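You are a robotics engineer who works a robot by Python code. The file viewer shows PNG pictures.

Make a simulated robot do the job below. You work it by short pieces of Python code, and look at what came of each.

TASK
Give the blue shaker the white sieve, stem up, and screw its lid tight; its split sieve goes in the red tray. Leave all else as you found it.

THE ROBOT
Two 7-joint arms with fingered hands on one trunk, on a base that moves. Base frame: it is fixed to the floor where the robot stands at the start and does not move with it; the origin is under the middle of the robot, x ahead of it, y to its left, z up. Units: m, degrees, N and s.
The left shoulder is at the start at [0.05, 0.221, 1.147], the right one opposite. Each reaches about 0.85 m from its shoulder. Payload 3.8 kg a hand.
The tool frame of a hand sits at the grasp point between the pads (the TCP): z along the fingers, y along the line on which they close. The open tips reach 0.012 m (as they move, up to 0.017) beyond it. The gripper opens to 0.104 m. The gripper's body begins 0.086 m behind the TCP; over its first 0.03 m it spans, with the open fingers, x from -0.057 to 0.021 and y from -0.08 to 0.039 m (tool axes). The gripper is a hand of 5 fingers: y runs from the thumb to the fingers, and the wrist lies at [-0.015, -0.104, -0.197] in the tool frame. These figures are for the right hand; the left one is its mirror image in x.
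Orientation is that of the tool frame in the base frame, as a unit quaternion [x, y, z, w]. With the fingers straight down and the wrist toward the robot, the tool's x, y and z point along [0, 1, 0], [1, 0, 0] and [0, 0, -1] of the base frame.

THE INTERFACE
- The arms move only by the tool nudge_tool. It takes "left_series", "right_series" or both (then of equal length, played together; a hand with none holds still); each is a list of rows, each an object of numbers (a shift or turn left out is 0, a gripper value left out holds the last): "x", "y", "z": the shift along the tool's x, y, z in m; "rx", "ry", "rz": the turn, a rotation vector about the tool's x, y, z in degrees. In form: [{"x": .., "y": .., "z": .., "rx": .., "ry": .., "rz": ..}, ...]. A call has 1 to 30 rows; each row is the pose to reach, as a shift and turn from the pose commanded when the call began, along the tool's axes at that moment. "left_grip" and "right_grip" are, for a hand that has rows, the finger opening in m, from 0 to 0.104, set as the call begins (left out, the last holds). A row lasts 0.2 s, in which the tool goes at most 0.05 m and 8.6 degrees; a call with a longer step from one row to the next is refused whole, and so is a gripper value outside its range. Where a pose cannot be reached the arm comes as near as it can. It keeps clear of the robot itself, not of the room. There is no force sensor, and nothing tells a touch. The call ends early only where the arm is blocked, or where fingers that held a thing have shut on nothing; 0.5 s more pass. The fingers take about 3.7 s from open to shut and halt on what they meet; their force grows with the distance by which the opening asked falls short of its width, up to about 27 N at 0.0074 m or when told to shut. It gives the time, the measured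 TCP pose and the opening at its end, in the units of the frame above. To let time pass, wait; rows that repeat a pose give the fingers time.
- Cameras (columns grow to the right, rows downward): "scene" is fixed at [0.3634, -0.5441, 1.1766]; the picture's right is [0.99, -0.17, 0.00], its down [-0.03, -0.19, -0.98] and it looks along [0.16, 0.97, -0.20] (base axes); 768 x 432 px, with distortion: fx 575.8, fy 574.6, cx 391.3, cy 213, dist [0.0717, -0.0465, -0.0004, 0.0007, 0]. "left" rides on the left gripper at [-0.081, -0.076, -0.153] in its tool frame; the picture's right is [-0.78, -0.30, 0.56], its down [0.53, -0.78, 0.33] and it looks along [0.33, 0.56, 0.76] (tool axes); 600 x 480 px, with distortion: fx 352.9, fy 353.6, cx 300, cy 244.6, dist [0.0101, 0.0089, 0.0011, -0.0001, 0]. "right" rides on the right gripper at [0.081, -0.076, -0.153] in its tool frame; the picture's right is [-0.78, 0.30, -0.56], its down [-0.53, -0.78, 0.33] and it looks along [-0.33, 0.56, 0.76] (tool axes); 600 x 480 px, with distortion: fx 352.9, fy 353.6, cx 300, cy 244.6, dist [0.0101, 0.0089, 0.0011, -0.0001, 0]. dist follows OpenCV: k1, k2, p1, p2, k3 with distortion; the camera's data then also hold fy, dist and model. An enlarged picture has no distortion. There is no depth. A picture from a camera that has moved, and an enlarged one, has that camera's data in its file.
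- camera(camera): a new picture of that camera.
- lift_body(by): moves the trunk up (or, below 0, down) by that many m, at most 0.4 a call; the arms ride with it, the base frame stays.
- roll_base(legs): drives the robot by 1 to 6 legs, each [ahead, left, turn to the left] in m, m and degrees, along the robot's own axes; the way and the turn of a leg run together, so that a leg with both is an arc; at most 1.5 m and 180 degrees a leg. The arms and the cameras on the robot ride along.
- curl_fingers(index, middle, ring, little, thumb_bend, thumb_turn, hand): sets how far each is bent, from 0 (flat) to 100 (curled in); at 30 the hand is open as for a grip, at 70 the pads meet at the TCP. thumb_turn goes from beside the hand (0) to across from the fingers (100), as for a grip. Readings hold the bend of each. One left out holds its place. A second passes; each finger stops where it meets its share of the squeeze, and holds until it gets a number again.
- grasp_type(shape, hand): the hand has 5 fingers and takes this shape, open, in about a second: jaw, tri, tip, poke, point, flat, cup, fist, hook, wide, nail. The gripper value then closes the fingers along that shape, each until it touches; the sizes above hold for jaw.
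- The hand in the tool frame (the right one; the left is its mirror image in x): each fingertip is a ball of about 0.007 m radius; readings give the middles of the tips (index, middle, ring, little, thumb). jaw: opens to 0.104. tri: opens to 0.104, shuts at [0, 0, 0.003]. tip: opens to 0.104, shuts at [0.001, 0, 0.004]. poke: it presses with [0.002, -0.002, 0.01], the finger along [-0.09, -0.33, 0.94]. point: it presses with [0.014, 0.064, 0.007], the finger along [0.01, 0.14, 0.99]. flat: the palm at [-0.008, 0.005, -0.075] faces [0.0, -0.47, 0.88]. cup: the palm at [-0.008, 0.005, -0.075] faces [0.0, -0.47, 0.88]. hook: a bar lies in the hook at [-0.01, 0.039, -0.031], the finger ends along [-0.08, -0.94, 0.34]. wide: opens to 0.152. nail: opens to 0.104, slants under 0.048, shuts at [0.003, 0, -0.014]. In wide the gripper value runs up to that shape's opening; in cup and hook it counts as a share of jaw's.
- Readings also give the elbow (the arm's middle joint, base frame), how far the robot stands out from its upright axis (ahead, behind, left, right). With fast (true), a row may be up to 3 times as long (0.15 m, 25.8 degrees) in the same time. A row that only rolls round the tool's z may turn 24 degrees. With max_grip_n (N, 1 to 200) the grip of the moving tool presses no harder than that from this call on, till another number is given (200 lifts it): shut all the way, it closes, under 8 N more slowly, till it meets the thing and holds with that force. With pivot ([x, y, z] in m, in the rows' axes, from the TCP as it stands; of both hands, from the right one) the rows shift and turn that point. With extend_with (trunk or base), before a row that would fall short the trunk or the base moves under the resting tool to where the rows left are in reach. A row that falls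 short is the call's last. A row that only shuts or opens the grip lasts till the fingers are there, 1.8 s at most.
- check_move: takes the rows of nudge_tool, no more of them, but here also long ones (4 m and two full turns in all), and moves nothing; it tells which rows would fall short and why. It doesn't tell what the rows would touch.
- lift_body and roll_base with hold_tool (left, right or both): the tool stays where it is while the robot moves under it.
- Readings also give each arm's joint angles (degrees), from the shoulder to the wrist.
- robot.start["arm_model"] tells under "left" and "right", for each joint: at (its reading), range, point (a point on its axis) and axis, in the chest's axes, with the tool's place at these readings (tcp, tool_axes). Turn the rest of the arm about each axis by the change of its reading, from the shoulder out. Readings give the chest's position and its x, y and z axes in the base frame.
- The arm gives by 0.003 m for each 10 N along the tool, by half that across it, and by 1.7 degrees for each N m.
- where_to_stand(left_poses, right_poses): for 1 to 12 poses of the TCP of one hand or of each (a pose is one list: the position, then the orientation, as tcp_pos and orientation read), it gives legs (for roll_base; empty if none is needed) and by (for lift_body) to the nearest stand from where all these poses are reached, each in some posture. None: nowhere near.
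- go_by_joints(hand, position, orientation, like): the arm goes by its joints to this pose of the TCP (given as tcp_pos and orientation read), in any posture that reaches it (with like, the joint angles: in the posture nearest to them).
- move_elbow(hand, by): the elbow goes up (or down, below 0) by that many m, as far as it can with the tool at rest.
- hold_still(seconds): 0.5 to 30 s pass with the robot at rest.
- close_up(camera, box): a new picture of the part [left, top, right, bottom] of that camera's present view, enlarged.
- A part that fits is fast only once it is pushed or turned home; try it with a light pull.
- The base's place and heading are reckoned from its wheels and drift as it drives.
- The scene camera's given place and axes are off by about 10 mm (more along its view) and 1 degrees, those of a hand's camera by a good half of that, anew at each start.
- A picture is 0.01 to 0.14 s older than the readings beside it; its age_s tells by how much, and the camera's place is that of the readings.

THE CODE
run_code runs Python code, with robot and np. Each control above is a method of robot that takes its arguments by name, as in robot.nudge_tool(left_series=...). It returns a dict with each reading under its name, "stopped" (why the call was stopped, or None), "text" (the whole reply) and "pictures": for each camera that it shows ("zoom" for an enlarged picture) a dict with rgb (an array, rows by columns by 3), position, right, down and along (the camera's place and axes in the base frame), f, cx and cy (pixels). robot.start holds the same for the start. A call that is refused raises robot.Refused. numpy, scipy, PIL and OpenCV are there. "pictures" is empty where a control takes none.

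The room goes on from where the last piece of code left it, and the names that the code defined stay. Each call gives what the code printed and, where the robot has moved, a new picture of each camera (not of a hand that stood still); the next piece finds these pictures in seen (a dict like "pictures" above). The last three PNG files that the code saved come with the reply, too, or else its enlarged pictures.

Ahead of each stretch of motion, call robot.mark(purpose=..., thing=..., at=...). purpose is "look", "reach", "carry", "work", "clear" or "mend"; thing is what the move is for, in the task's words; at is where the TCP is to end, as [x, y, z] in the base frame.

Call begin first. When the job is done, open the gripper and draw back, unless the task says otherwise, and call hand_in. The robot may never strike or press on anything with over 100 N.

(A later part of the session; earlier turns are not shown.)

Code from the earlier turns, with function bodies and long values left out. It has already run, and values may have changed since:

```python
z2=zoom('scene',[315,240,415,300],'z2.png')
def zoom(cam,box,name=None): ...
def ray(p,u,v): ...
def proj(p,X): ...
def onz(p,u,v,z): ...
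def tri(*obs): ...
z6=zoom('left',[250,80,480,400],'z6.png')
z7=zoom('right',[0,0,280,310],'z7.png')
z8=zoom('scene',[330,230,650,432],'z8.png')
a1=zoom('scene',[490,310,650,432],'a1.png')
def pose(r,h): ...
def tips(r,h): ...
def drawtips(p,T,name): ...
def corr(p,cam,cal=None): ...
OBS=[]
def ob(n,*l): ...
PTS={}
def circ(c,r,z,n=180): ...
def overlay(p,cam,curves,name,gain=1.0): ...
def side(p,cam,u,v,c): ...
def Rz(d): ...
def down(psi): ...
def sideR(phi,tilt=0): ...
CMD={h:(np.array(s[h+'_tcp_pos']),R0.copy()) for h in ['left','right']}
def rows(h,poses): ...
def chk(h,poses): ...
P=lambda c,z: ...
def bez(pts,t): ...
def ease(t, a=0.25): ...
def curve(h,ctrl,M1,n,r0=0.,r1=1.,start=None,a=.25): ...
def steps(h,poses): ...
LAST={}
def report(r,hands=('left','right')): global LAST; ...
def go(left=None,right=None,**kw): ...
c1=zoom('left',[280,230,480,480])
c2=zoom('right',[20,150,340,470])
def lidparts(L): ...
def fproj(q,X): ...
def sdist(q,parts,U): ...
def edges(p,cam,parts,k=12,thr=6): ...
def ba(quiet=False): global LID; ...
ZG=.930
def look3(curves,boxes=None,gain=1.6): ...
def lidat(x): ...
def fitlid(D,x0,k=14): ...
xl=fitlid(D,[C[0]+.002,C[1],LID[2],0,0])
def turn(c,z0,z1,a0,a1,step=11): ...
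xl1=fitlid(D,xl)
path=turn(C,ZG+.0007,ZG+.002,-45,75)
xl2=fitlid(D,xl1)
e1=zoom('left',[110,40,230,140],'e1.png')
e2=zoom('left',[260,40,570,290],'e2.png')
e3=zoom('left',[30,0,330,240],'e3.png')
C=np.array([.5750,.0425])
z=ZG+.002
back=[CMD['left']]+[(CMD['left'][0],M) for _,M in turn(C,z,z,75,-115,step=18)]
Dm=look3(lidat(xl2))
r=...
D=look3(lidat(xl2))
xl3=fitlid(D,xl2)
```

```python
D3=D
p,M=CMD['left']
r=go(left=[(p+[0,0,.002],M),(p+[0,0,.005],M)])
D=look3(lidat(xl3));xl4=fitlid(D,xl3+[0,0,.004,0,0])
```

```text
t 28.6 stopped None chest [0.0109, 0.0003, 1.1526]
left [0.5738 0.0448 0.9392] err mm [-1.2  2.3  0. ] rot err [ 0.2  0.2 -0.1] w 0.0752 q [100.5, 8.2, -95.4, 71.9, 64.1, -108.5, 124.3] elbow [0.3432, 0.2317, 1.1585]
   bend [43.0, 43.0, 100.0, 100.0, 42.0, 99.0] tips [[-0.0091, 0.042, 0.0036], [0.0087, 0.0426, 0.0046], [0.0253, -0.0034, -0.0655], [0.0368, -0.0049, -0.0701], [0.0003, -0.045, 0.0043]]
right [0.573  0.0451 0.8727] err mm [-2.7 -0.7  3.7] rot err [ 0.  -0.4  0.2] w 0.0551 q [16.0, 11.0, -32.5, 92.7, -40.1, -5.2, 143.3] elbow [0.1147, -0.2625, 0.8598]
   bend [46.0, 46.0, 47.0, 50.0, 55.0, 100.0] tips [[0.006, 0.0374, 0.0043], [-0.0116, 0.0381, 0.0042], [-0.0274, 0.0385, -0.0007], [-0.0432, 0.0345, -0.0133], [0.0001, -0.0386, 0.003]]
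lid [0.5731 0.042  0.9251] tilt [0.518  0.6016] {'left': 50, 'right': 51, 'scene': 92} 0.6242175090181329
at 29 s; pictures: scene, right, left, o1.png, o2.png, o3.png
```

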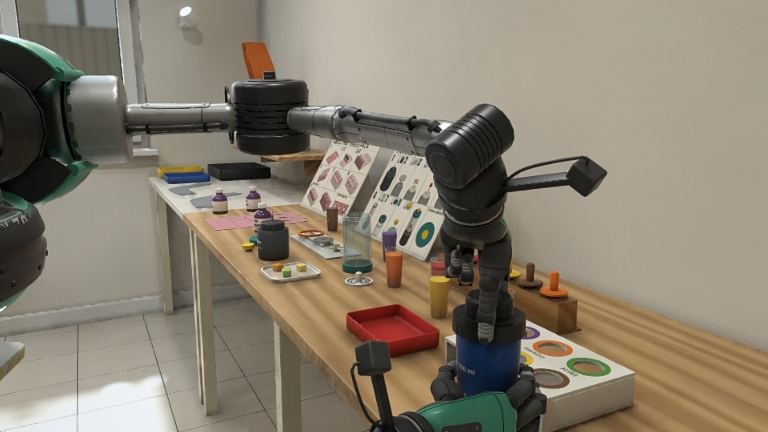

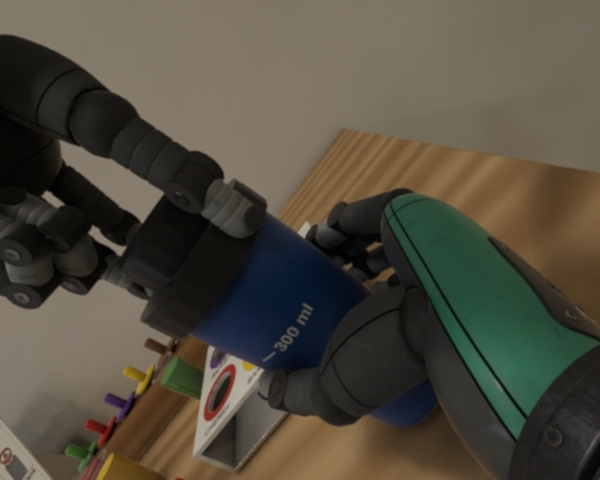

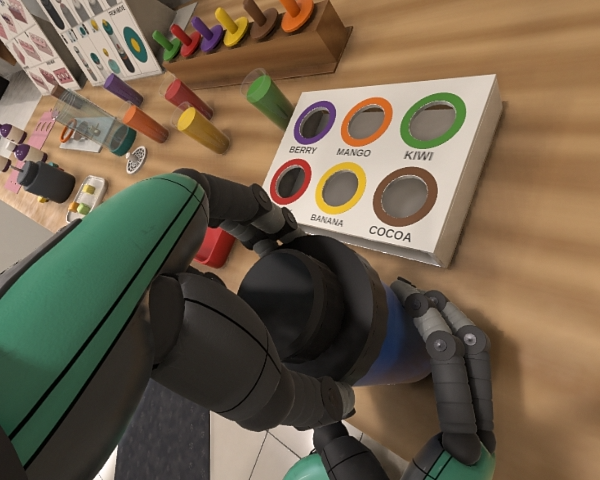

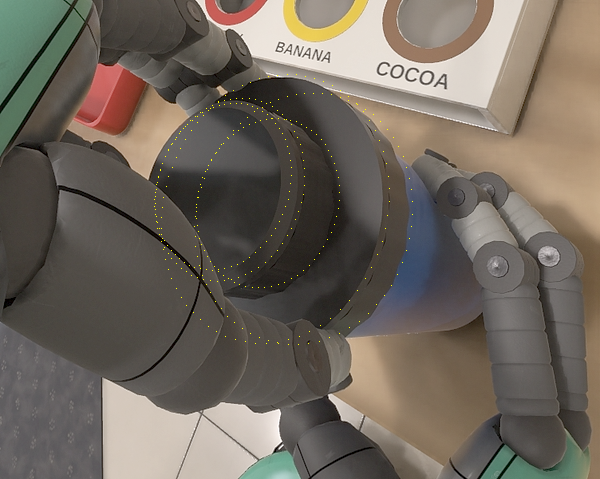

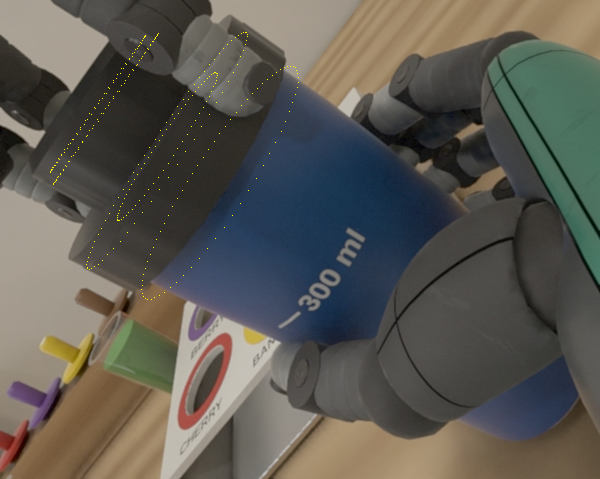

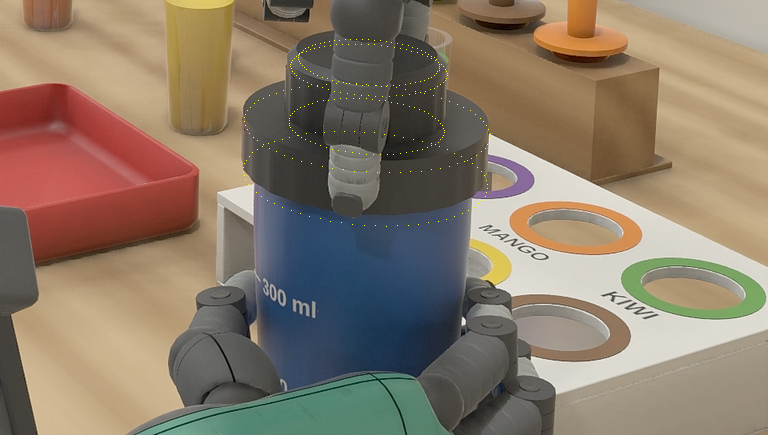

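```python
z=ZG+.004
r=go(left=[(P(C,z),down(65))])
back=[CMD['left']]+turn(C,z,z,65,-115,step=18)
r=go(left=back,left_grip=.104)
Dm=look3(lidat(xl3));xlm=fitlid(Dm,xl3)
if not r['stopped']:
    r=go(left=[CMD['left']]*2+turn(C,z,z+.0025,-115,55,step=12)+[(P(C,z+.0055),down(55))],left_grip=0.)
D=look3(lidat(xl3));xl5=fitlid(D,xl3+[0,0,.005,0,0])
```

```text
t 29.3 stopped None chest [0.0109, 0.0003, 1.1526]
left [0.5734 0.0439 0.9338] err mm [-1.6  1.4 -0.2] rot err [ 0.1  0.3 -0.1] w 0.0752 q [100.1, 8.3, -95.4, 71.8, 63.9, -108.2, 124.4] elbow [0.3427, 0.2367, 1.1541]
   bend [43.0, 43.0, 100.0, 100.0, 42.0, 99.0] tips [[-0.0091, 0.042, 0.0036], [0.0087, 0.0426, 0.0046], [0.0253, -0.0034, -0.0655], [0.0368, -0.0049, -0.0701], [0.0003, -0.045, 0.0043]]
right [0.5744 0.0454 0.8678] err mm [-1.3 -0.4 -1.2] rot err [ 0.  -0.1  0.2] w 0.0551 q [16.0, 10.8, -32.4, 92.4, -40.2, -5.2, 143.3] elbow [0.1135, -0.26, 0.8646]
   bend [46.0, 46.0, 47.0, 50.0, 55.0, 100.0] tips [[0.0065, 0.038, 0.0037], [-0.0116, 0.0381, 0.0042], [-0.0274, 0.0385, -0.0007], [-0.0432, 0.0345, -0.0133], [0.0001, -0.0386, 0.003]]
t 33.7 stopped None chest [0.0115, 0.0006, 1.1507]
left [0.5742 0.0428 0.9351] err mm [-0.8  0.3  1.1] rot err [-0.  -0.1 -0.2] w 0.1036 q [92.4, 16.9, -80.2, 49.3, 117.3, -88.1, -83.4] elbow [0.3351, 0.278, 1.1255]
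   bend [30.0, 30.0, 95.0, 97.0, 30.0, 97.0] tips [[-0.0086, 0.058, 0.0024], [0.0082, 0.0586, 0.0044], [0.0251, -0.0067, -0.0557], [0.0367, -0.0076, -0.0617], [0.0009, -0.0588, 0.002]]
right [0.5734 0.0443 0.8682] err mm [-2.3 -1.5 -0.8] rot err [-0. -0.  0.] w 0.0551 q [16.1, 11.1, -32.7, 92.7, -39.9, -5.7, 143.4] elbow [0.1142, -0.2619, 0.8623]
   bend [46.0, 46.0, 47.0, 50.0, 55.0, 100.0] tips [[0.0065, 0.038, 0.0037], [-0.0116, 0.0381, 0.0042], [-0.0279, 0.0383, 0.0002], [-0.0426, 0.0367, -0.0116], [0.0001, -0.0386, 0.003]]
lid [0.5744 0.0408 0.9213] tilt [0.4189 0.3969] {'left': 47, 'right': 23, 'scene': 76} 0.4469956790608146
t 39.8 stopped None chest [0.0114, 0.0007, 1.151]
left [0.5737 0.0431 0.9405] err mm [-1.3  0.6  1. ] rot err [-0.3 -0.   0.1] w 0.0696 q [103.7, 11.9, -98.8, 78.5, 65.0, -102.5, 119.3] elbow [0.339, 0.2537, 1.1718]
   bend [42.0, 42.0, 100.0, 100.0, 47.0, 99.0] tips [[-0.0093, 0.0443, 0.0045], [0.0087, 0.0442, 0.0039], [0.0252, -0.0038, -0.0644], [0.0364, -0.0066, -0.0703], [0.0001, -0.0426, 0.0031]]
right [0.5735 0.0446 0.8683] err mm [-2.2 -1.2 -0.7] rot err [-0.  -0.   0.2] w 0.0546 q [16.1, 11.1, -32.7, 92.6, -39.9, -5.7, 143.5] elbow [0.1162, -0.2639, 0.8634]
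   bend [46.0, 46.0, 47.0, 50.0, 55.0, 100.0] tips [[0.0065, 0.038, 0.0037], [-0.0116, 0.0381, 0.0042], [-0.0279, 0.0383, 0.0002], [-0.0421, 0.0356, -0.0129], [-0.0016, -0.0374, 0.003]]
lid [0.5751 0.0437 0.9263] tilt [-0.1611 -1.0308] {'left': 50, 'right': 48, 'scene': 82} 0.27941520823978294
at 40 s; pictures: scene, right, left, o1.png, o2.png, o3.png
```

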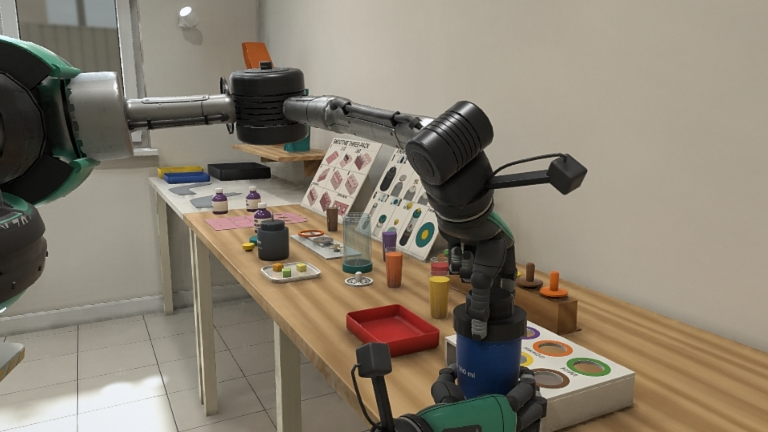

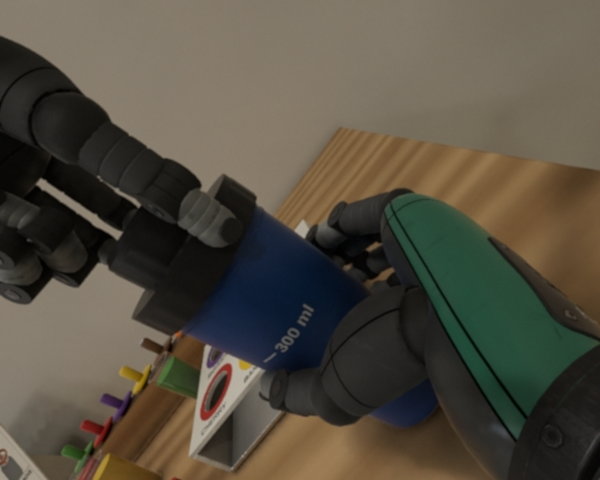

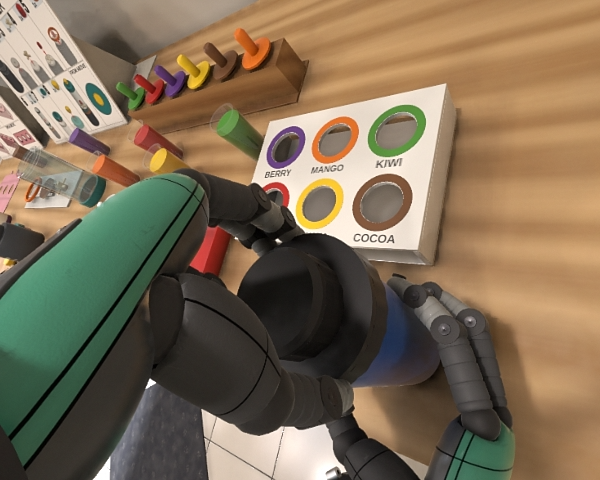

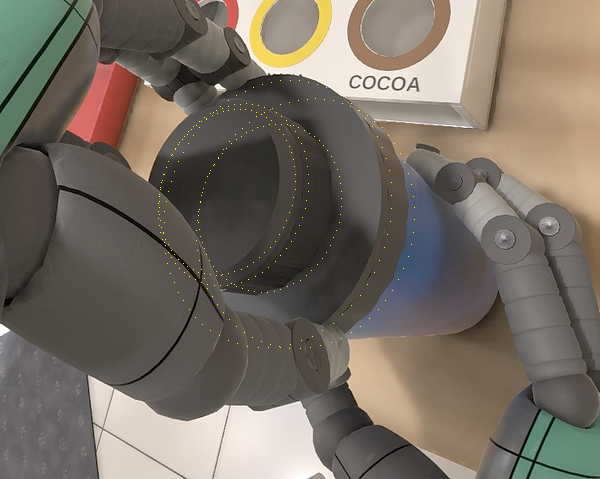

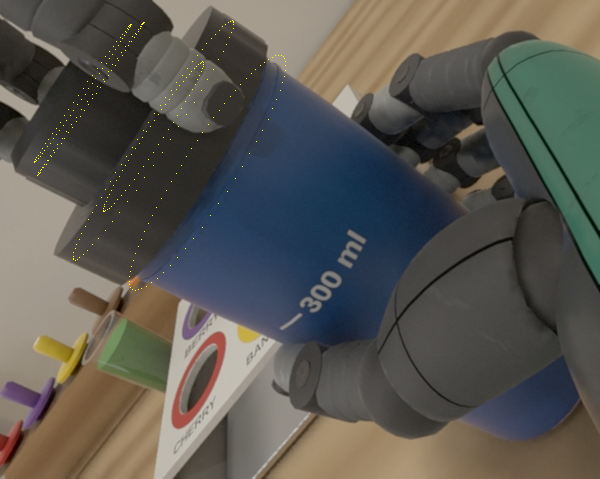

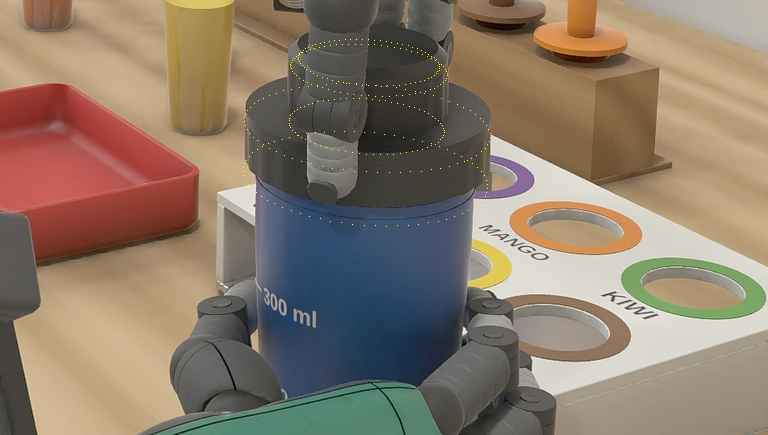

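```python
ob('stem',('left',e1,232,317,2));ob('sievec',('left',e1,270,343,2))
ob('rackA',('left',e2,560,63,1.5));ob('rackC',('left',e2,21,278,2))
ob('rackD',('left',e2,359,420,1.5),('scene',a1,289,320,1.5),('left',c1,272,361,2))
ob('rackAb',('scene',a1,606,336,2),('right',c2,487,262,2))
f1=zoom('left',[380,200,480,280],'f1.png');f2=zoom('scene',[520,370,640,432],'f2.png');f3=zoom('right',[170,380,290,480],'f3.png')
so=ba()
```

```text
scene [0.6833 0.9515 0.1466] [-0.0101  0.0037  0.0016]
left [0.2671 0.0111 0.1404] [-0.0031  0.0018  0.001 ]
right [0.3423 0.0641 0.5445] [ 0.0026 -0.0027 -0.0147]
banana [0.6567 0.1658 0.8277] [0.001  0.0009 0.001 ]
berry [0.7064 0.2509 0.8277] [0.0013 0.0013 0.001 ]
captop [0.5758 0.0451 0.9544] [0.0007 0.0008 0.0009]
cocoa [0.6765 0.1007 0.8277] [0.0007 0.0008 0.001 ]
kiwi [0.7462 0.1233 0.8277] [0.0009 0.001  0.001 ]
mango [0.7264 0.1871 0.8276] [0.0009 0.0011 0.001 ]
rackA [0.7975 0.0983 0.8277] [0.0009 0.0007 0.001 ]
rackAb [0.8978 0.2311 0.6168] [0.001  0.0007 0.0001]
rackC [0.5846 0.2519 0.8277] [0.0008 0.0011 0.001 ]
rackCb [0.5863 0.2531 0.7817] [0.0014 0.0016 0.0023]
rackD [0.6479 0.0516 0.8275] [0.0006 0.0007 0.0011]
sievec [0.5114 0.6958 0.7843] [0.0014 0.003  0.0022]
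stem [0.5117 0.6961 0.803 ] [0.0014 0.0028 0.0021]
t100 [0.5435 0.0506 0.8176] [0.0011 0.0005 0.0023]
t200 [0.5417 0.051  0.8504] [0.0006 0.0005 0.0011]
t300 [0.54   0.0513 0.8825] [0.0006 0.0005 0.001 ]
tabfar [1.1745 0.0502 0.7691] [0.0089 0.0019 0.0044]
LID [0.5751 0.0435 0.9164 0.9344 0.9567 0.0406 0.0257] [0.0003 0.0003 0.0005 0.0006 0.0005 0.0001 0.0003]
median 0.18431676588579932 point max 82.98336197511361
at 40 s; pictures: f1.png, f2.png, f3.png
```

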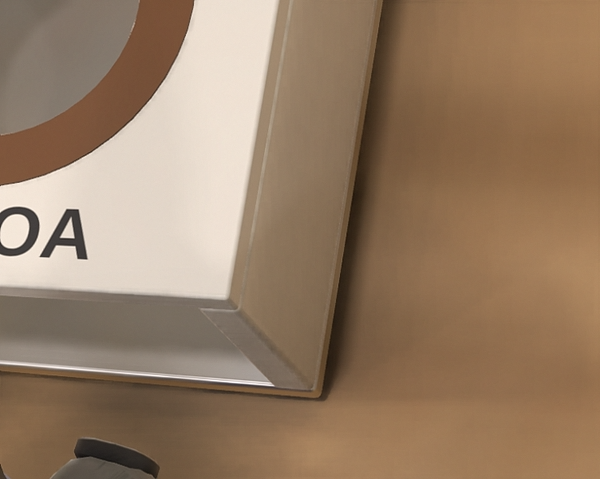

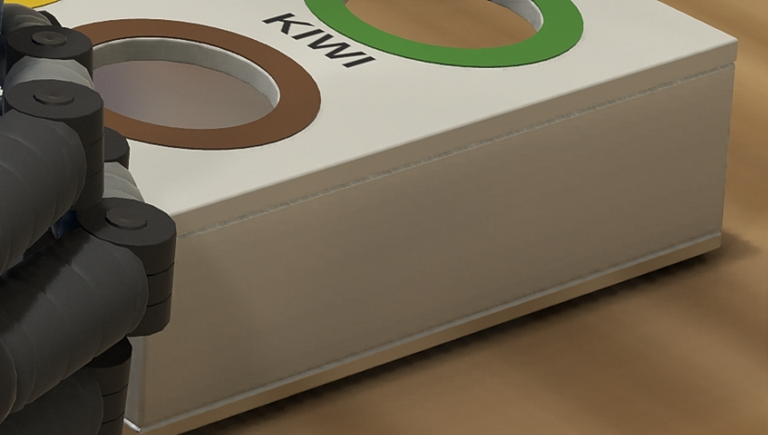

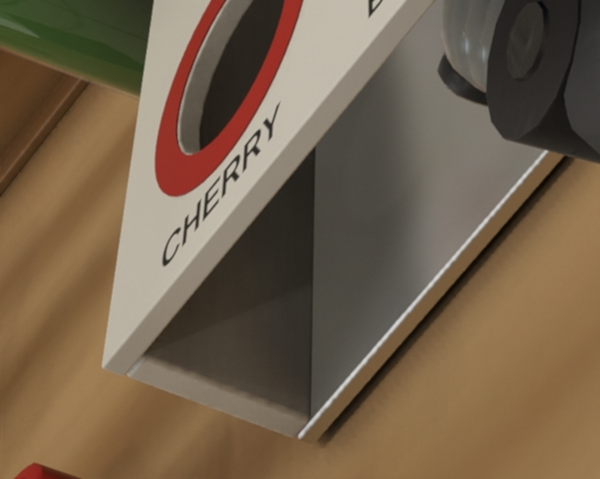

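```python
OBS[:]=[o for o in OBS if not(isinstance(o[0],str) and o[0]=='rackAb')]
print(side(f1,'left',231,299,PTS['rackD'][:2]),side(f1,'left',321,398,PTS['rackD'][:2]))
print(side(f2,'scene',738,39,PTS['rackA'][:2]),side(f2,'scene',721,246,PTS['rackA'][:2]))
print(side(f3,'right',103,367,PTS['rackC'][:2]),side(f3,'right',315,444,PTS['rackC'][:2]))
W=PTS['stem'][:2].copy()
for uv in [(236,294),(441,294),(236,311),(441,311)]: print('sieve',uv,side(z2,'scene',*uv,W))
def cp(p,cam,u,v,z): return onz(corr(p,cam),u,v,z)
ZT=.778
print('edge',cp(z7,'right',347,449,ZT),cp(z7,'right',0,374,ZT),cp(c1,'left',600,124,ZT),cp(c1,'left',300,50,ZT))
LP=np.array([.515,.185])
p,M=CMD['left']
up=[(P(C,zz),M) for zz in (.947,.959,.974)]
path=up+curve('left',[P(C,1.02),P(LP,1.03),P(LP,.86),P(LP,.812)],down(-10),14,0.05,.85,start=up[-1],a=.15)
print(steps('left',path));chk('left',path)
for p_,M_ in path: print(p_,p_+M_@[-.081,-.076,-.153],np.linalg.norm(p_[:2]-C).round(3))
```

```text
(0.0002, 0.8241) (0.0001, 0.7786)
(0.0001, 0.8278) (0.0, 0.7822)
(0.0012, 0.8272) (0.0009, 0.781)
sieve (236, 294) (0.0317, 0.7851)
sieve (441, 294) (0.0318, 0.784)
sieve (236, 311) (0.0318, 0.7796)
sieve (441, 311) (0.0317, 0.7785)
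edge [ 0.5471 -0.1362  0.778 ] [0.4647 0.1219 0.778 ] [0.4723 0.0901 0.778 ] [ 0.5205 -0.058   0.778 ]
(np.float64(0.024761679769729684), np.float64(6.8277310924370065))
every row is in reach
left fingertips at the last pose, as now bent (base frame): [[0.556, 0.169, 0.809], [0.559, 0.187, 0.809], [0.515, 0.211, 0.878], [0.515, 0.223, 0.883], [0.472, 0.193, 0.81]]
[0.575  0.0425 0.947 ] [ 0.5978 -0.0662  1.1   ] 0.0
[0.575  0.0425 0.959 ] [ 0.5978 -0.0662  1.112 ] 0.0
[0.575  0.0425 0.974 ] [ 0.5978 -0.0662  1.127 ] 0.0
[0.5746 0.0434 0.9798] [ 0.5974 -0.0653  1.1328] 0.001
[0.5702 0.054  0.9928] [ 0.5883 -0.0556  1.1458] 0.012
[0.561  0.0757 0.9992] [ 0.566  -0.0352  1.1522] 0.036
[0.5515 0.0983 0.9962] [ 0.5433 -0.0125  1.1492] 0.061
[0.5427 0.1192 0.9864] [0.5214 0.0102 1.1394] 0.083
[0.5351 0.1373 0.9713] [0.5009 0.0316 1.1243] 0.103
[0.5289 0.1521 0.9526] [0.4824 0.0512 1.1056] 0.119
[0.5239 0.1637 0.9313] [0.4658 0.0691 1.0843] 0.132
[0.5203 0.1725 0.9084] [0.4513 0.0854 1.0614] 0.141
[0.5177 0.1786 0.8846] [0.4388 0.1004 1.0376] 0.148
[0.516  0.1826 0.8602] [0.4284 0.1143 1.0132] 0.152
[0.5152 0.1846 0.8356] [0.4263 0.118  0.9886] 0.154
[0.515  0.185  0.8179] [0.4261 0.1184 0.9709] 0.155
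[0.515 0.185 0.812] [0.4261 0.1184 0.965 ] 0.155
at 40 s; pictures: scene
```

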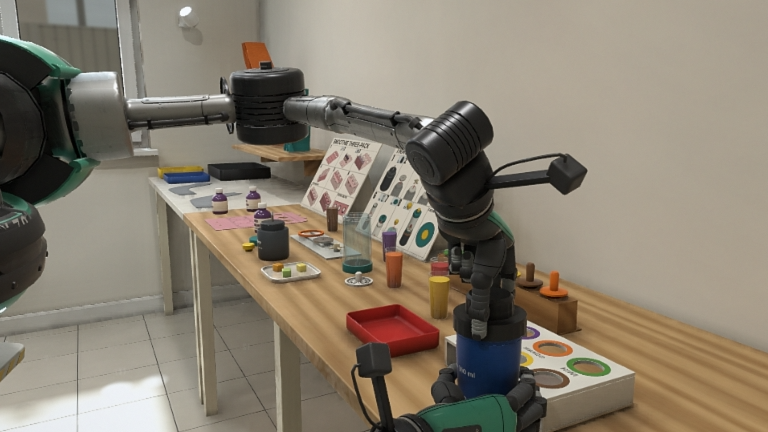

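```python
ZT=.7793
robot.mark(purpose='carry',thing='lid of the blue shaker (set aside)',at=P(LP,ZT+.014).tolist())
r=go(left=path)
g1=zoom('scene',[430,280,550,370],'g1.png');g2=zoom('right',[90,170,330,370],'g2.png')
```

```text
t 43.6 stopped None chest [0.011, 0.0003, 1.1516]
left [0.5151 0.1855 0.8129] err mm [0.1 0.5 0.9] rot err [0.2 0.1 0. ] w 0.0683 q [95.4, 59.6, -110.0, 114.2, 43.7, -49.2, 65.3] elbow [0.2225, 0.4601, 1.1258]
   bend [42.0, 42.0, 100.0, 100.0, 47.0, 99.0] tips [[-0.0094, 0.0433, 0.0044], [0.0082, 0.0445, 0.0039], [0.0252, -0.0038, -0.0644], [0.0364, -0.0066, -0.0703], [-0.001, -0.0427, 0.0033]]
right [0.5735 0.0445 0.8681] err mm [-2.2 -1.3 -0.9] rot err [-0.  -0.   0.2] w 0.0548 q [16.2, 11.3, -32.8, 92.9, -39.8, -5.9, 143.5] elbow [0.1151, -0.2612, 0.8621]
   bend [46.0, 46.0, 47.0, 50.0, 55.0, 100.0] tips [[0.0071, 0.0381, 0.004], [-0.0116, 0.0381, 0.0042], [-0.0279, 0.0383, 0.0002], [-0.042, 0.0355, -0.012], [0.0002, -0.0384, 0.0029]]
at 44 s; pictures: scene, left, g1.png, g2.png
```

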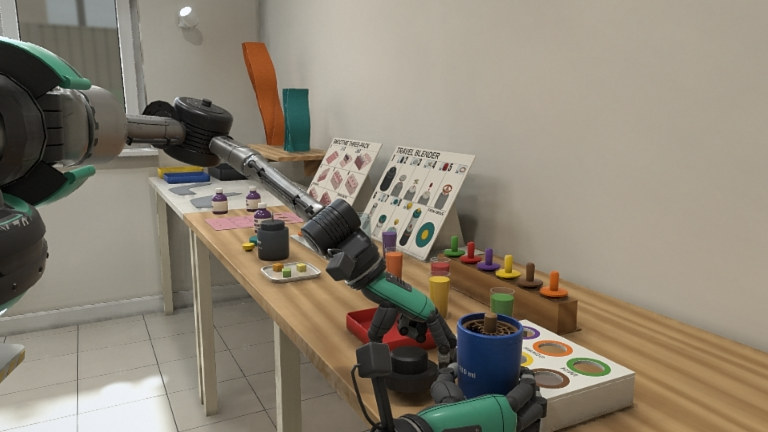

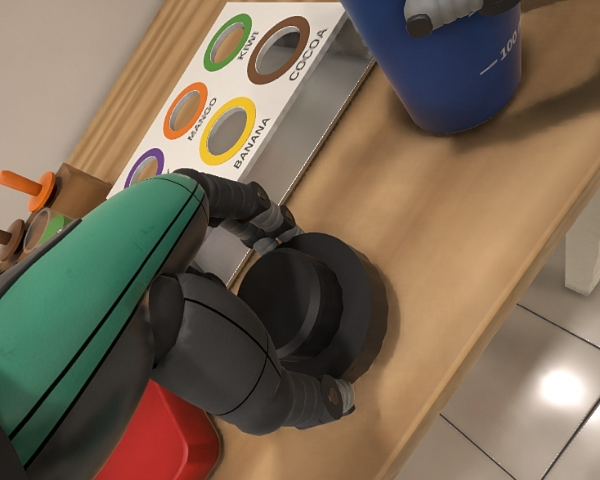

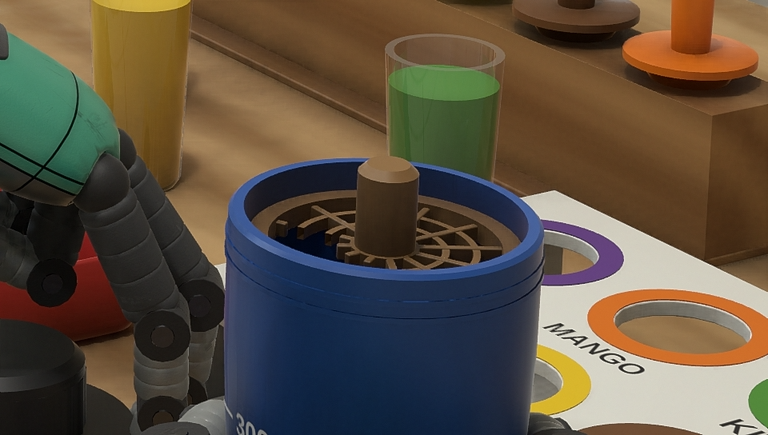

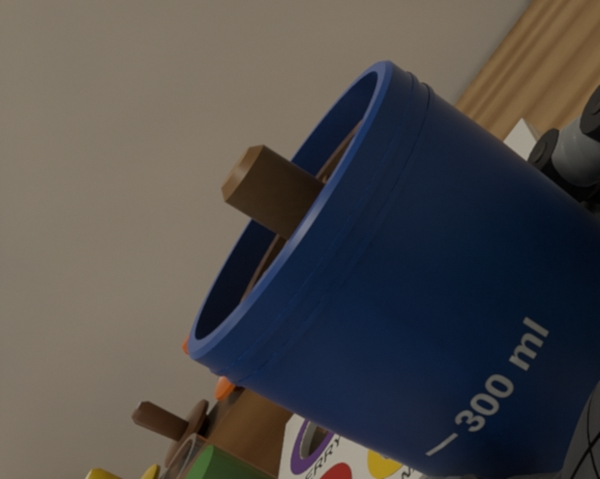

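```python
def ctri(*o): return tri(*[(corr(p,c),u,v) for c,p,u,v in o])
st=ctri(('scene',g1,388,163),('right',g2,237,168));print('stem top',st)
ST=st[0]
for uv in [(227,218),(545,228),(243,213),(530,220),(356,172),(419,174),(355,246),(416,248),(250,240),(519,245)]: print(uv,side(g1,'scene',*uv,ST[:2]))
for uv in [(386,60),(189,352),(376,72),(197,338)]: print(uv,side(g2,'right',*uv,ST[:2]))
Dl=dict(left=zoom('left',[190,190,460,470]),scene=zoom('scene',[350,320,470,420]))
xh=fitlid(Dl,[LP[0],LP[1],.7987,0,0])
for i,c in enumerate(Dl): overlay(Dl[c],c,lidat(xh),f'o{i+1}.png',1.6)
g3=zoom('left',[340,0,560,170]);overlay(g3,'left',[circ(ST[:2],.029,ZT)],'o3.png',1.4)
```

```text
stem top (array([0.5768, 0.0434, 0.9421]), [0.0, 0.0])
(227, 218) (0.0369, 0.9269)
(545, 228) (0.0361, 0.9296)
(243, 213) (0.0332, 0.9283)
(530, 220) (0.0327, 0.9312)
(356, 172) (0.0073, 0.9395)
(419, 174) (0.0071, 0.94)
(355, 246) (0.007, 0.9213)
(416, 248) (0.0071, 0.9218)
(250, 240) (0.0314, 0.9216)
(519, 245) (0.0304, 0.9248)
(386, 60) (0.0364, 0.9292)
(189, 352) (0.0367, 0.9308)
(376, 72) (0.0331, 0.9294)
(197, 338) (0.0337, 0.9308)
lid [0.5152 0.1849 0.7982] tilt [-3.9818  0.5069] {'left': 54, 'scene': 59} 0.5351870050526107
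at 44 s; pictures: o1.png, o2.png, o3.png
```

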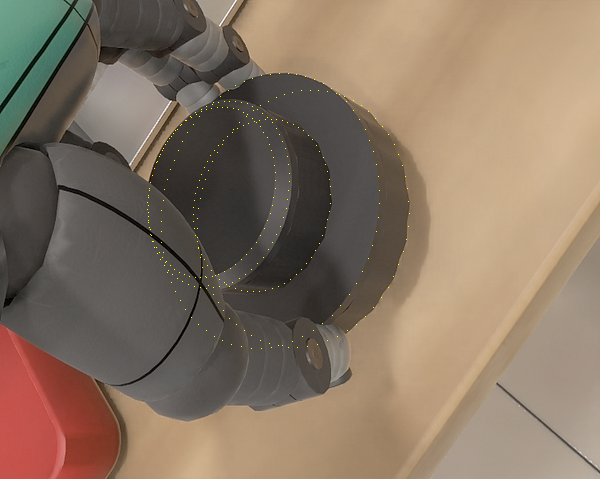

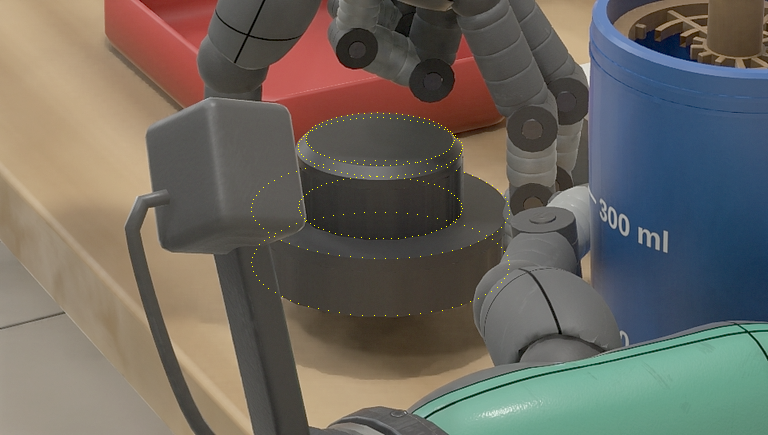

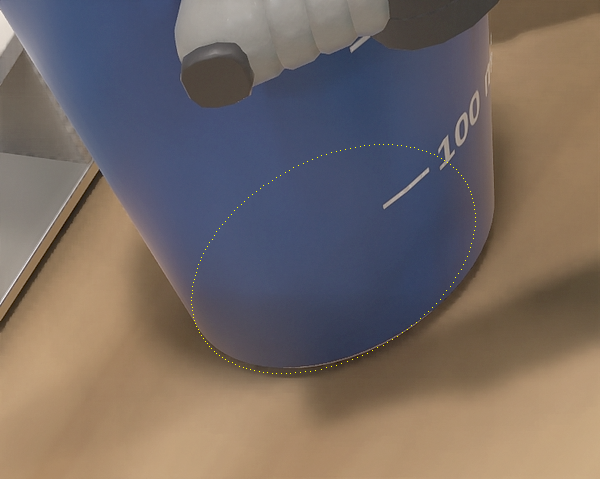

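```python
M=down(-10)
r=go(left=[(P(LP,zz),M) for zz in (.803,.796,.7932)])
Dl=dict(left=zoom('left',[190,190,460,470]),scene=zoom('scene',[350,330,470,430]))
xh2=fitlid(Dl,[LP[0],LP[1],ZT,0,0])
if abs(xh2[2]-ZT)<.003 and not r['stopped']:
    robot.mark(purpose='clear',thing='lid of the blue shaker',at=P(LP,.84).tolist())
    r=go(left=[CMD['left']]+[(P(LP,zz),M) for zz in (.802,.82,.84)],left_grip=.096)
    Dl=dict(left=zoom('left',[250,170,480,440]),scene=zoom('scene',[350,330,470,430]))
    xtab=fitlid(Dl,xh2)
    robot.mark(purpose='reach',thing='split sieve',at=P(ST,.938).tolist())
    path=curve('left',[P(LP,.99),P(ST,1.02),P(ST,.962)],M,12)
    print([ (round(np.linalg.norm(p_[:2]-ST[:2]),3),round(p_[2],3)) for p_,_ in path])
    r=go(left=path,left_grip=.028)
    g1=zoom('scene',[430,270,550,360],'g1.png');g2=zoom('right',[60,140,330,370],'g2.png');g3=zoom('left',[220,200,440,420],'g3.png')
```

```text
t 45.0 stopped None chest [0.0107, -0.0001, 1.1521]
left [0.515  0.1857 0.7945] err mm [0.  0.7 1.3] rot err [0.2 0.1 0. ] w 0.0682 q [93.7, 58.1, -111.5, 112.4, 40.7, -47.4, 67.7] elbow [0.2282, 0.4516, 1.1225]
   bend [42.0, 42.0, 100.0, 100.0, 47.0, 99.0] tips [[-0.0094, 0.0433, 0.0044], [0.0082, 0.0445, 0.0039], [0.0252, -0.0038, -0.0644], [0.0364, -0.0066, -0.0703], [-0.001, -0.0427, 0.0033]]
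right [0.5733 0.0445 0.8682] err mm [-2.4 -1.3 -0.8] rot err [-0.  -0.   0.2] w 0.0545 q [16.1, 11.1, -32.6, 92.6, -40.0, -5.6, 143.5] elbow [0.1144, -0.2599, 0.8642]
   bend [46.0, 46.0, 47.0, 50.0, 55.0, 100.0] tips [[0.0071, 0.0381, 0.004], [-0.0116, 0.0381, 0.0042], [-0.0279, 0.0383, 0.0002], [-0.042, 0.0355, -0.012], [0.0006, -0.0382, 0.0033]]
lid [0.5157 0.1851 0.7792] tilt [-0.4215 -0.407 ] {'left': 52, 'scene': 67} 0.7483767111425155
t 47.1 stopped None chest [0.0107, -0.0001, 1.1521]
left [0.5135 0.1867 0.8403] err mm [-1.5  1.7  0.3] rot err [0.2 0.1 0. ] w 0.095 q [98.0, 60.9, -108.8, 116.2, 47.4, -51.4, 63.1] elbow [0.2136, 0.4632, 1.138]
   bend [34.0, 33.0, 95.0, 96.0, 33.0, 97.0] tips [[-0.0087, 0.055, 0.0043], [0.0081, 0.0553, 0.0042], [0.0248, -0.0064, -0.0548], [0.0358, -0.0079, -0.0618], [-0.0008, -0.0563, 0.0036]]
right [0.5734 0.0444 0.8681] err mm [-2.3 -1.4 -0.9] rot err [-0.  -0.   0.2] w 0.0545 q [16.1, 11.1, -32.6, 92.6, -40.0, -5.6, 143.5] elbow [0.1144, -0.2599, 0.8642]
   bend [46.0, 46.0, 47.0, 50.0, 55.0, 100.0] tips [[0.0071, 0.0381, 0.004], [-0.0116, 0.0381, 0.0042], [-0.0279, 0.0383, 0.0002], [-0.042, 0.0355, -0.012], [0.0006, -0.0382, 0.0033]]
lid [0.5157 0.1848 0.7795] tilt [-0.2486 -1.9818] {'left': 60, 'scene': 64} 0.6617024010481221
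[(np.float64(0.154), np.float64(0.845)), (np.float64(0.154), np.float64(0.859)), (np.float64(0.15), np.float64(0.883)), (np.float64(0.141), np.float64(0.911)), (np.float64(0.127), np.float64(0.936)), (np.float64(0.107), np.float64(0.958)), (np.float64(0.084), np.float64(0.975)), (np.float64(0.057), np.float64(0.987)), (np.float64(0.029), np.float64(0.989)), (np.float64(0.007), np.float64(0.98)), (np.float64(0.0), np.float64(0.967)), (np.float64(0.0), np.float64(0.962))]
t 50.2 stopped None chest [0.0107, -0.0002, 1.1526]
left [0.5759 0.0437 0.9617] err mm [-0.9  0.3 -0.3] rot err [0.2 0.1 0. ] w 0.0256 q [109.0, 33.1, -101.0, 98.5, 65.6, -64.3, 63.4] elbow [0.3059, 0.3552, 1.1894]
   bend [59.0, 59.0, 95.0, 96.0, 60.0, 100.0] tips [[-0.008, 0.0202, 0.0035], [0.0096, 0.0207, 0.004], [0.0248, -0.0064, -0.0548], [0.0358, -0.0079, -0.0618], [0.0003, -0.021, 0.003]]
right [0.5734 0.0444 0.8681] err mm [-2.3 -1.4 -0.9] rot err [-0.  -0.   0.2] w 0.0545 q [16.0, 11.0, -32.6, 92.5, -40.0, -5.5, 143.5] elbow [0.1153, -0.2621, 0.8634]
   bend [46.0, 46.0, 47.0, 50.0, 55.0, 100.0] tips [[0.0071, 0.0381, 0.004], [-0.0116, 0.0381, 0.0042], [-0.0266, 0.0385, 0.0002], [-0.042, 0.0355, -0.012], [0.0006, -0.0382, 0.0033]]
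at 50 s; pictures: scene, left, g1.png, g2.png, g3.png
```

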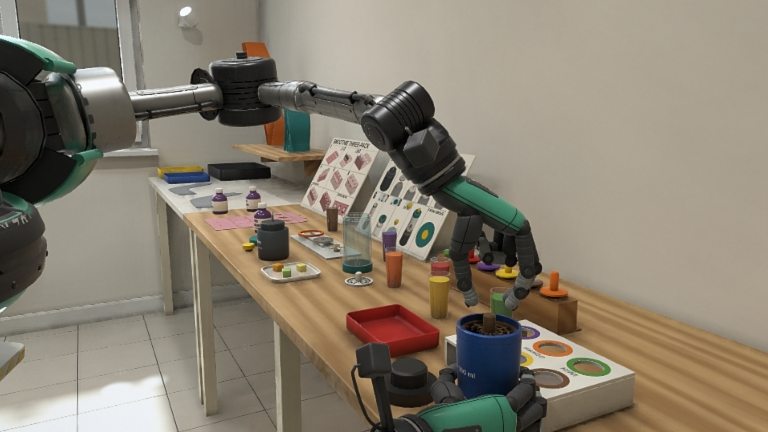

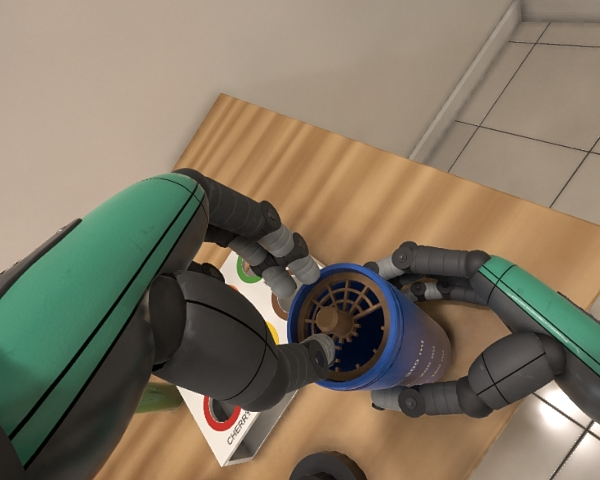

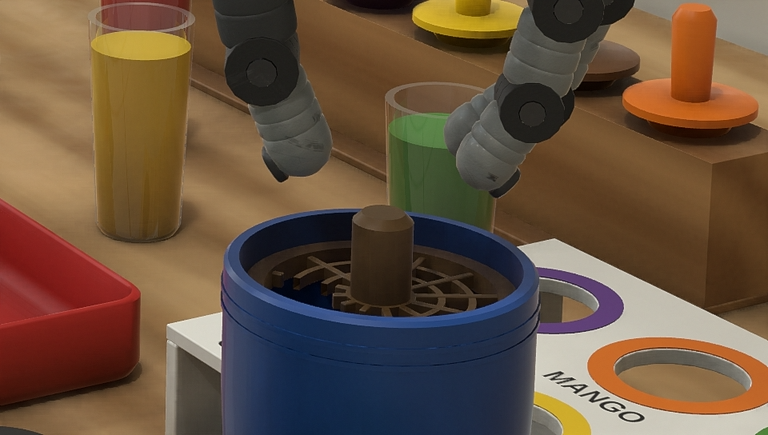

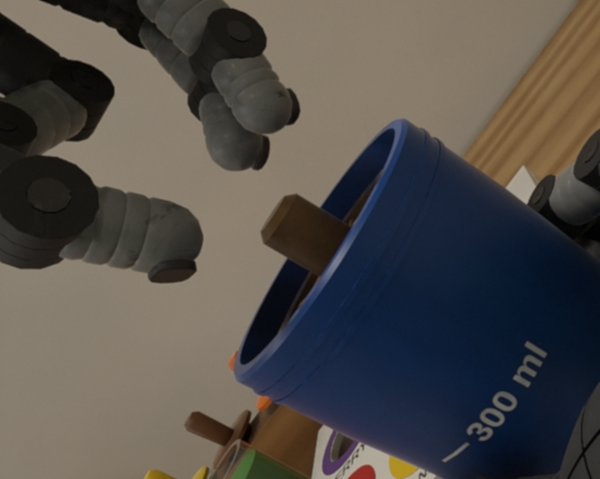

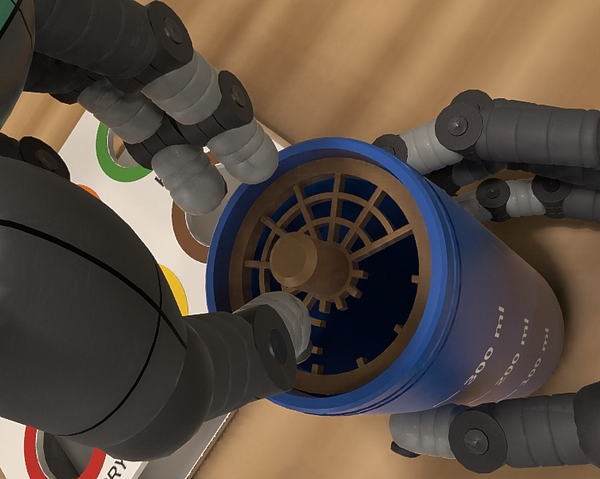

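```python
print(ctri(('scene',g1,382.5,212),('right',g2,276,214),('left',g3,293,258)),ctri(('scene',g1,382.5,212),('right',g2,276,214)))
print('thumb',ctri(('scene',g1,301,147),('right',g2,168,235)))
print('index',ctri(('scene',g1,486,161),('right',g2,263,104),('left',g3,251,158)))
print('middle',ctri(('scene',g1,472,131),('right',g2,233,143),('left',g3,201,189)))
print(tips(LAST,'left'))
```

```text
(array([0.5744, 0.0428, 0.9417]), [0.0011, 0.0002, 0.001]) (array([0.5758, 0.0441, 0.9415]), [0.0002, 0.0002])
thumb (array([0.5564, 0.0478, 0.9581]), [0.0006, 0.0006])
index (array([0.5952, 0.0324, 0.9574]), [0.0006, 0.0007, 0.0011])
middle (array([0.5979, 0.0487, 0.9585]), [0.0009, 0.0003, 0.001])
[[0.5944 0.0323 0.9581]
 [0.5979 0.0496 0.9577]
 [0.574  0.0691 1.0166]
 [0.5745 0.0801 1.0236]
 [0.5553 0.0476 0.9588]]
at 50 s; pictures: none, as the robot has not moved
```

```python
G=np.array([.5757,.0430])
r=go(left=[(P(G,zz),M) for zz in (.953,.943,.938)])
r=go(left=[CMD['left']]*3,left_grip=0.,max_grip_n=10)
g1=zoom('scene',[430,270,550,360],'g1.png');g2=zoom('right',[60,140,330,370],'g2.png');g3=zoom('left',[220,200,440,420],'g3.png')
```

```text
t 51.2 stopped None chest [0.0107, -0.0001, 1.1526]
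left [0.5752 0.0432 0.938 ] err mm [-0.5  0.2  0. ] rot err [0.2 0.1 0. ] w 0.0256 q [106.7, 33.1, -102.0, 98.9, 62.7, -62.9, 65.1] elbow [0.3078, 0.3551, 1.179]
   bend [59.0, 59.0, 95.0, 96.0, 60.0, 100.0] tips [[-0.008, 0.0202, 0.0035], [0.0096, 0.0207, 0.004], [0.0248, -0.0064, -0.0548], [0.0358, -0.0079, -0.0618], [0.0003, -0.021, 0.003]]
right [0.5735 0.0443 0.8681] err mm [-2.2 -1.5 -0.9] rot err [-0.  -0.   0.2] w 0.0547 q [16.0, 11.0, -32.5, 92.5, -40.1, -5.5, 143.5] elbow [0.1153, -0.2621, 0.8634]
   bend [46.0, 46.0, 47.0, 50.0, 55.0, 100.0] tips [[0.0071, 0.0381, 0.004], [-0.0116, 0.0381, 0.0042], [-0.0266, 0.0385, 0.0002], [-0.0429, 0.0353, -0.0132], [0.0006, -0.0382, 0.0033]]
t 53.4 stopped None chest [0.0107, -0.0002, 1.1526]
left [0.5755 0.0434 0.938 ] err mm [-0.2  0.4  0. ] rot err [0.2 0.1 0. ] w 0.0043 q [106.7, 33.1, -101.9, 98.8, 62.6, -62.9, 65.1] elbow [0.3078, 0.3551, 1.179]
   bend [68.0, 70.0, 100.0, 100.0, 65.0, 100.0] tips [[-0.0088, 0.0069, 0.0047], [0.0087, 0.0075, 0.0033], [0.0242, -0.0067, -0.0624], [0.0357, -0.0076, -0.0679], [0.0009, -0.0122, 0.003]]
right [0.5733 0.0445 0.868 ] err mm [-2.4 -1.3 -1. ] rot err [-0.  -0.   0.2] w 0.0547 q [16.0, 10.9, -32.5, 92.5, -40.1, -5.4, 143.4] elbow [0.1153, -0.2621, 0.8634]
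   bend [46.0, 46.0, 47.0, 50.0, 55.0, 100.0] tips [[0.0071, 0.0381, 0.004], [-0.0116, 0.0381, 0.0042], [-0.0266, 0.0385, 0.0002], [-0.0415, 0.0343, -0.0123], [0.0006, -0.0382, 0.0033]]
at 53 s; pictures: scene, left, g1.png, g2.png, g3.png
```

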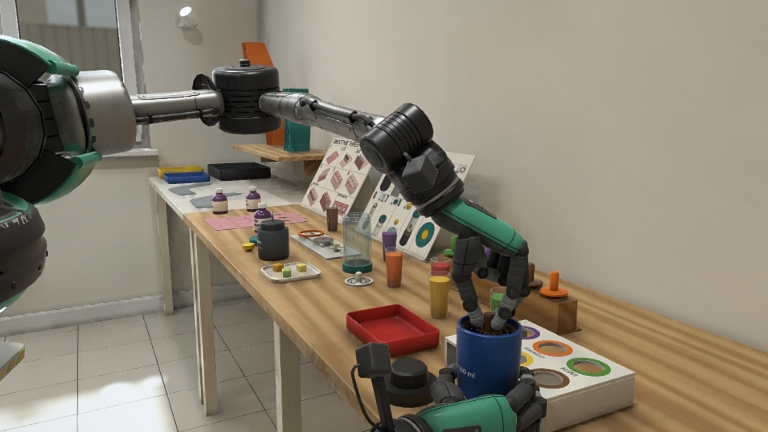

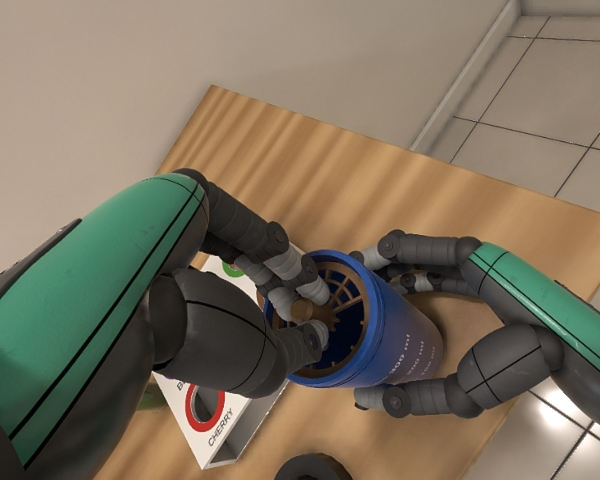

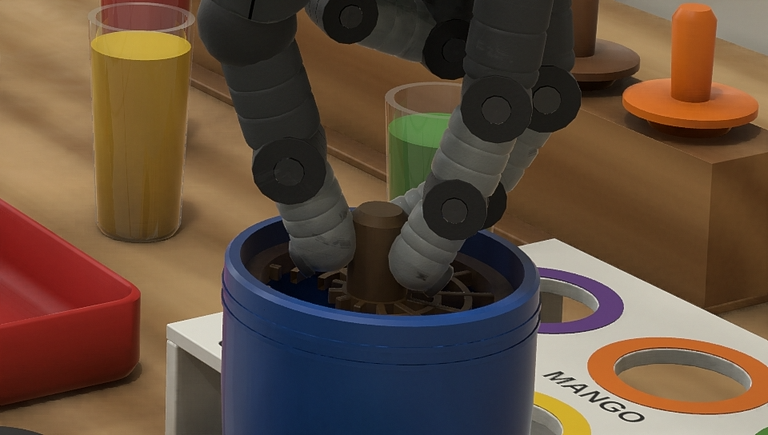

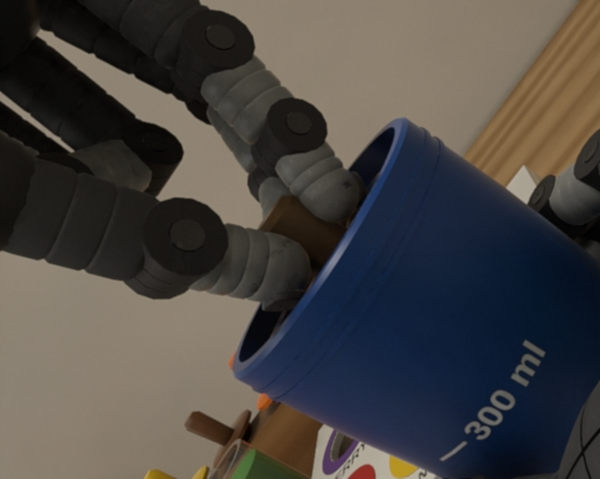

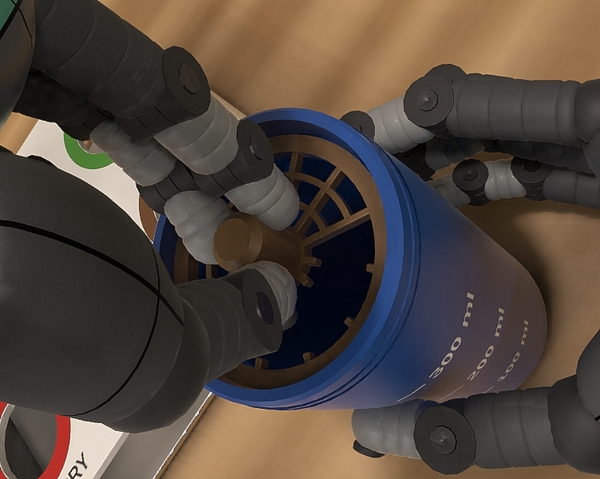

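```python
tt=[cp(z8,'scene',*uv,ZT+.025) for uv in [(76,181),(156,248),(278,220),(188,161)]];print(tt,np.mean(tt,0))
print([cp(z6,'left',*uv,ZT+.025) for uv in [(233,290),(299,372)]],cp(e3,'left',348,271,ZT+.025))
TRAY=np.mean(tt,0)[:2]
robot.mark(purpose='carry',thing='split sieve to the red tray',at=P(TRAY,ZT+.024).tolist())
r=go(left=[(P(G,zz),M) for zz in (.942,.949,.958,.968)])
g1=zoom('scene',[430,270,550,360],'g1.png');g2=zoom('right',[60,140,330,370],'g2.png');g3=zoom('left',[220,200,440,420],'g3.png')
```

```text
[array([0.4559, 0.4411, 0.8043]), array([0.4979, 0.2949, 0.8043]), array([0.5985, 0.3294, 0.8043]), array([0.5568, 0.472 , 0.8043])] [0.5273 0.3843 0.8043]
[array([0.6003, 0.3209, 0.8043]), array([0.4944, 0.2917, 0.8043])] [0.5549 0.4721 0.8043]
t 54.7 stopped None chest [0.0107, -0.0002, 1.1526]
left [0.5752 0.0424 0.9672] err mm [-0.5 -0.6 -0.8] rot err [0.2 0.1 0. ] w 0.0039 q [108.8, 33.5, -99.6, 98.9, 65.8, -65.5, 62.9] elbow [0.3067, 0.3571, 1.187]
   bend [68.0, 70.0, 100.0, 100.0, 65.0, 100.0] tips [[-0.0089, 0.0066, 0.0047], [0.0077, 0.0073, 0.0042], [0.0251, -0.0061, -0.0649], [0.0377, -0.0059, -0.0697], [0.0009, -0.0122, 0.003]]
right [0.5735 0.0443 0.8681] err mm [-2.2 -1.5 -0.9] rot err [-0.  -0.   0.2] w 0.0547 q [16.0, 11.0, -32.5, 92.5, -40.0, -5.5, 143.5] elbow [0.1153, -0.2621, 0.8634]
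   bend [46.0, 46.0, 47.0, 50.0, 55.0, 100.0] tips [[0.0071, 0.0381, 0.004], [-0.0116, 0.0381, 0.0042], [-0.0266, 0.0385, 0.0002], [-0.0415, 0.0343, -0.0123], [0.0006, -0.0382, 0.0033]]
at 55 s; pictures: scene, left, g1.png, g2.png, g3.png
```

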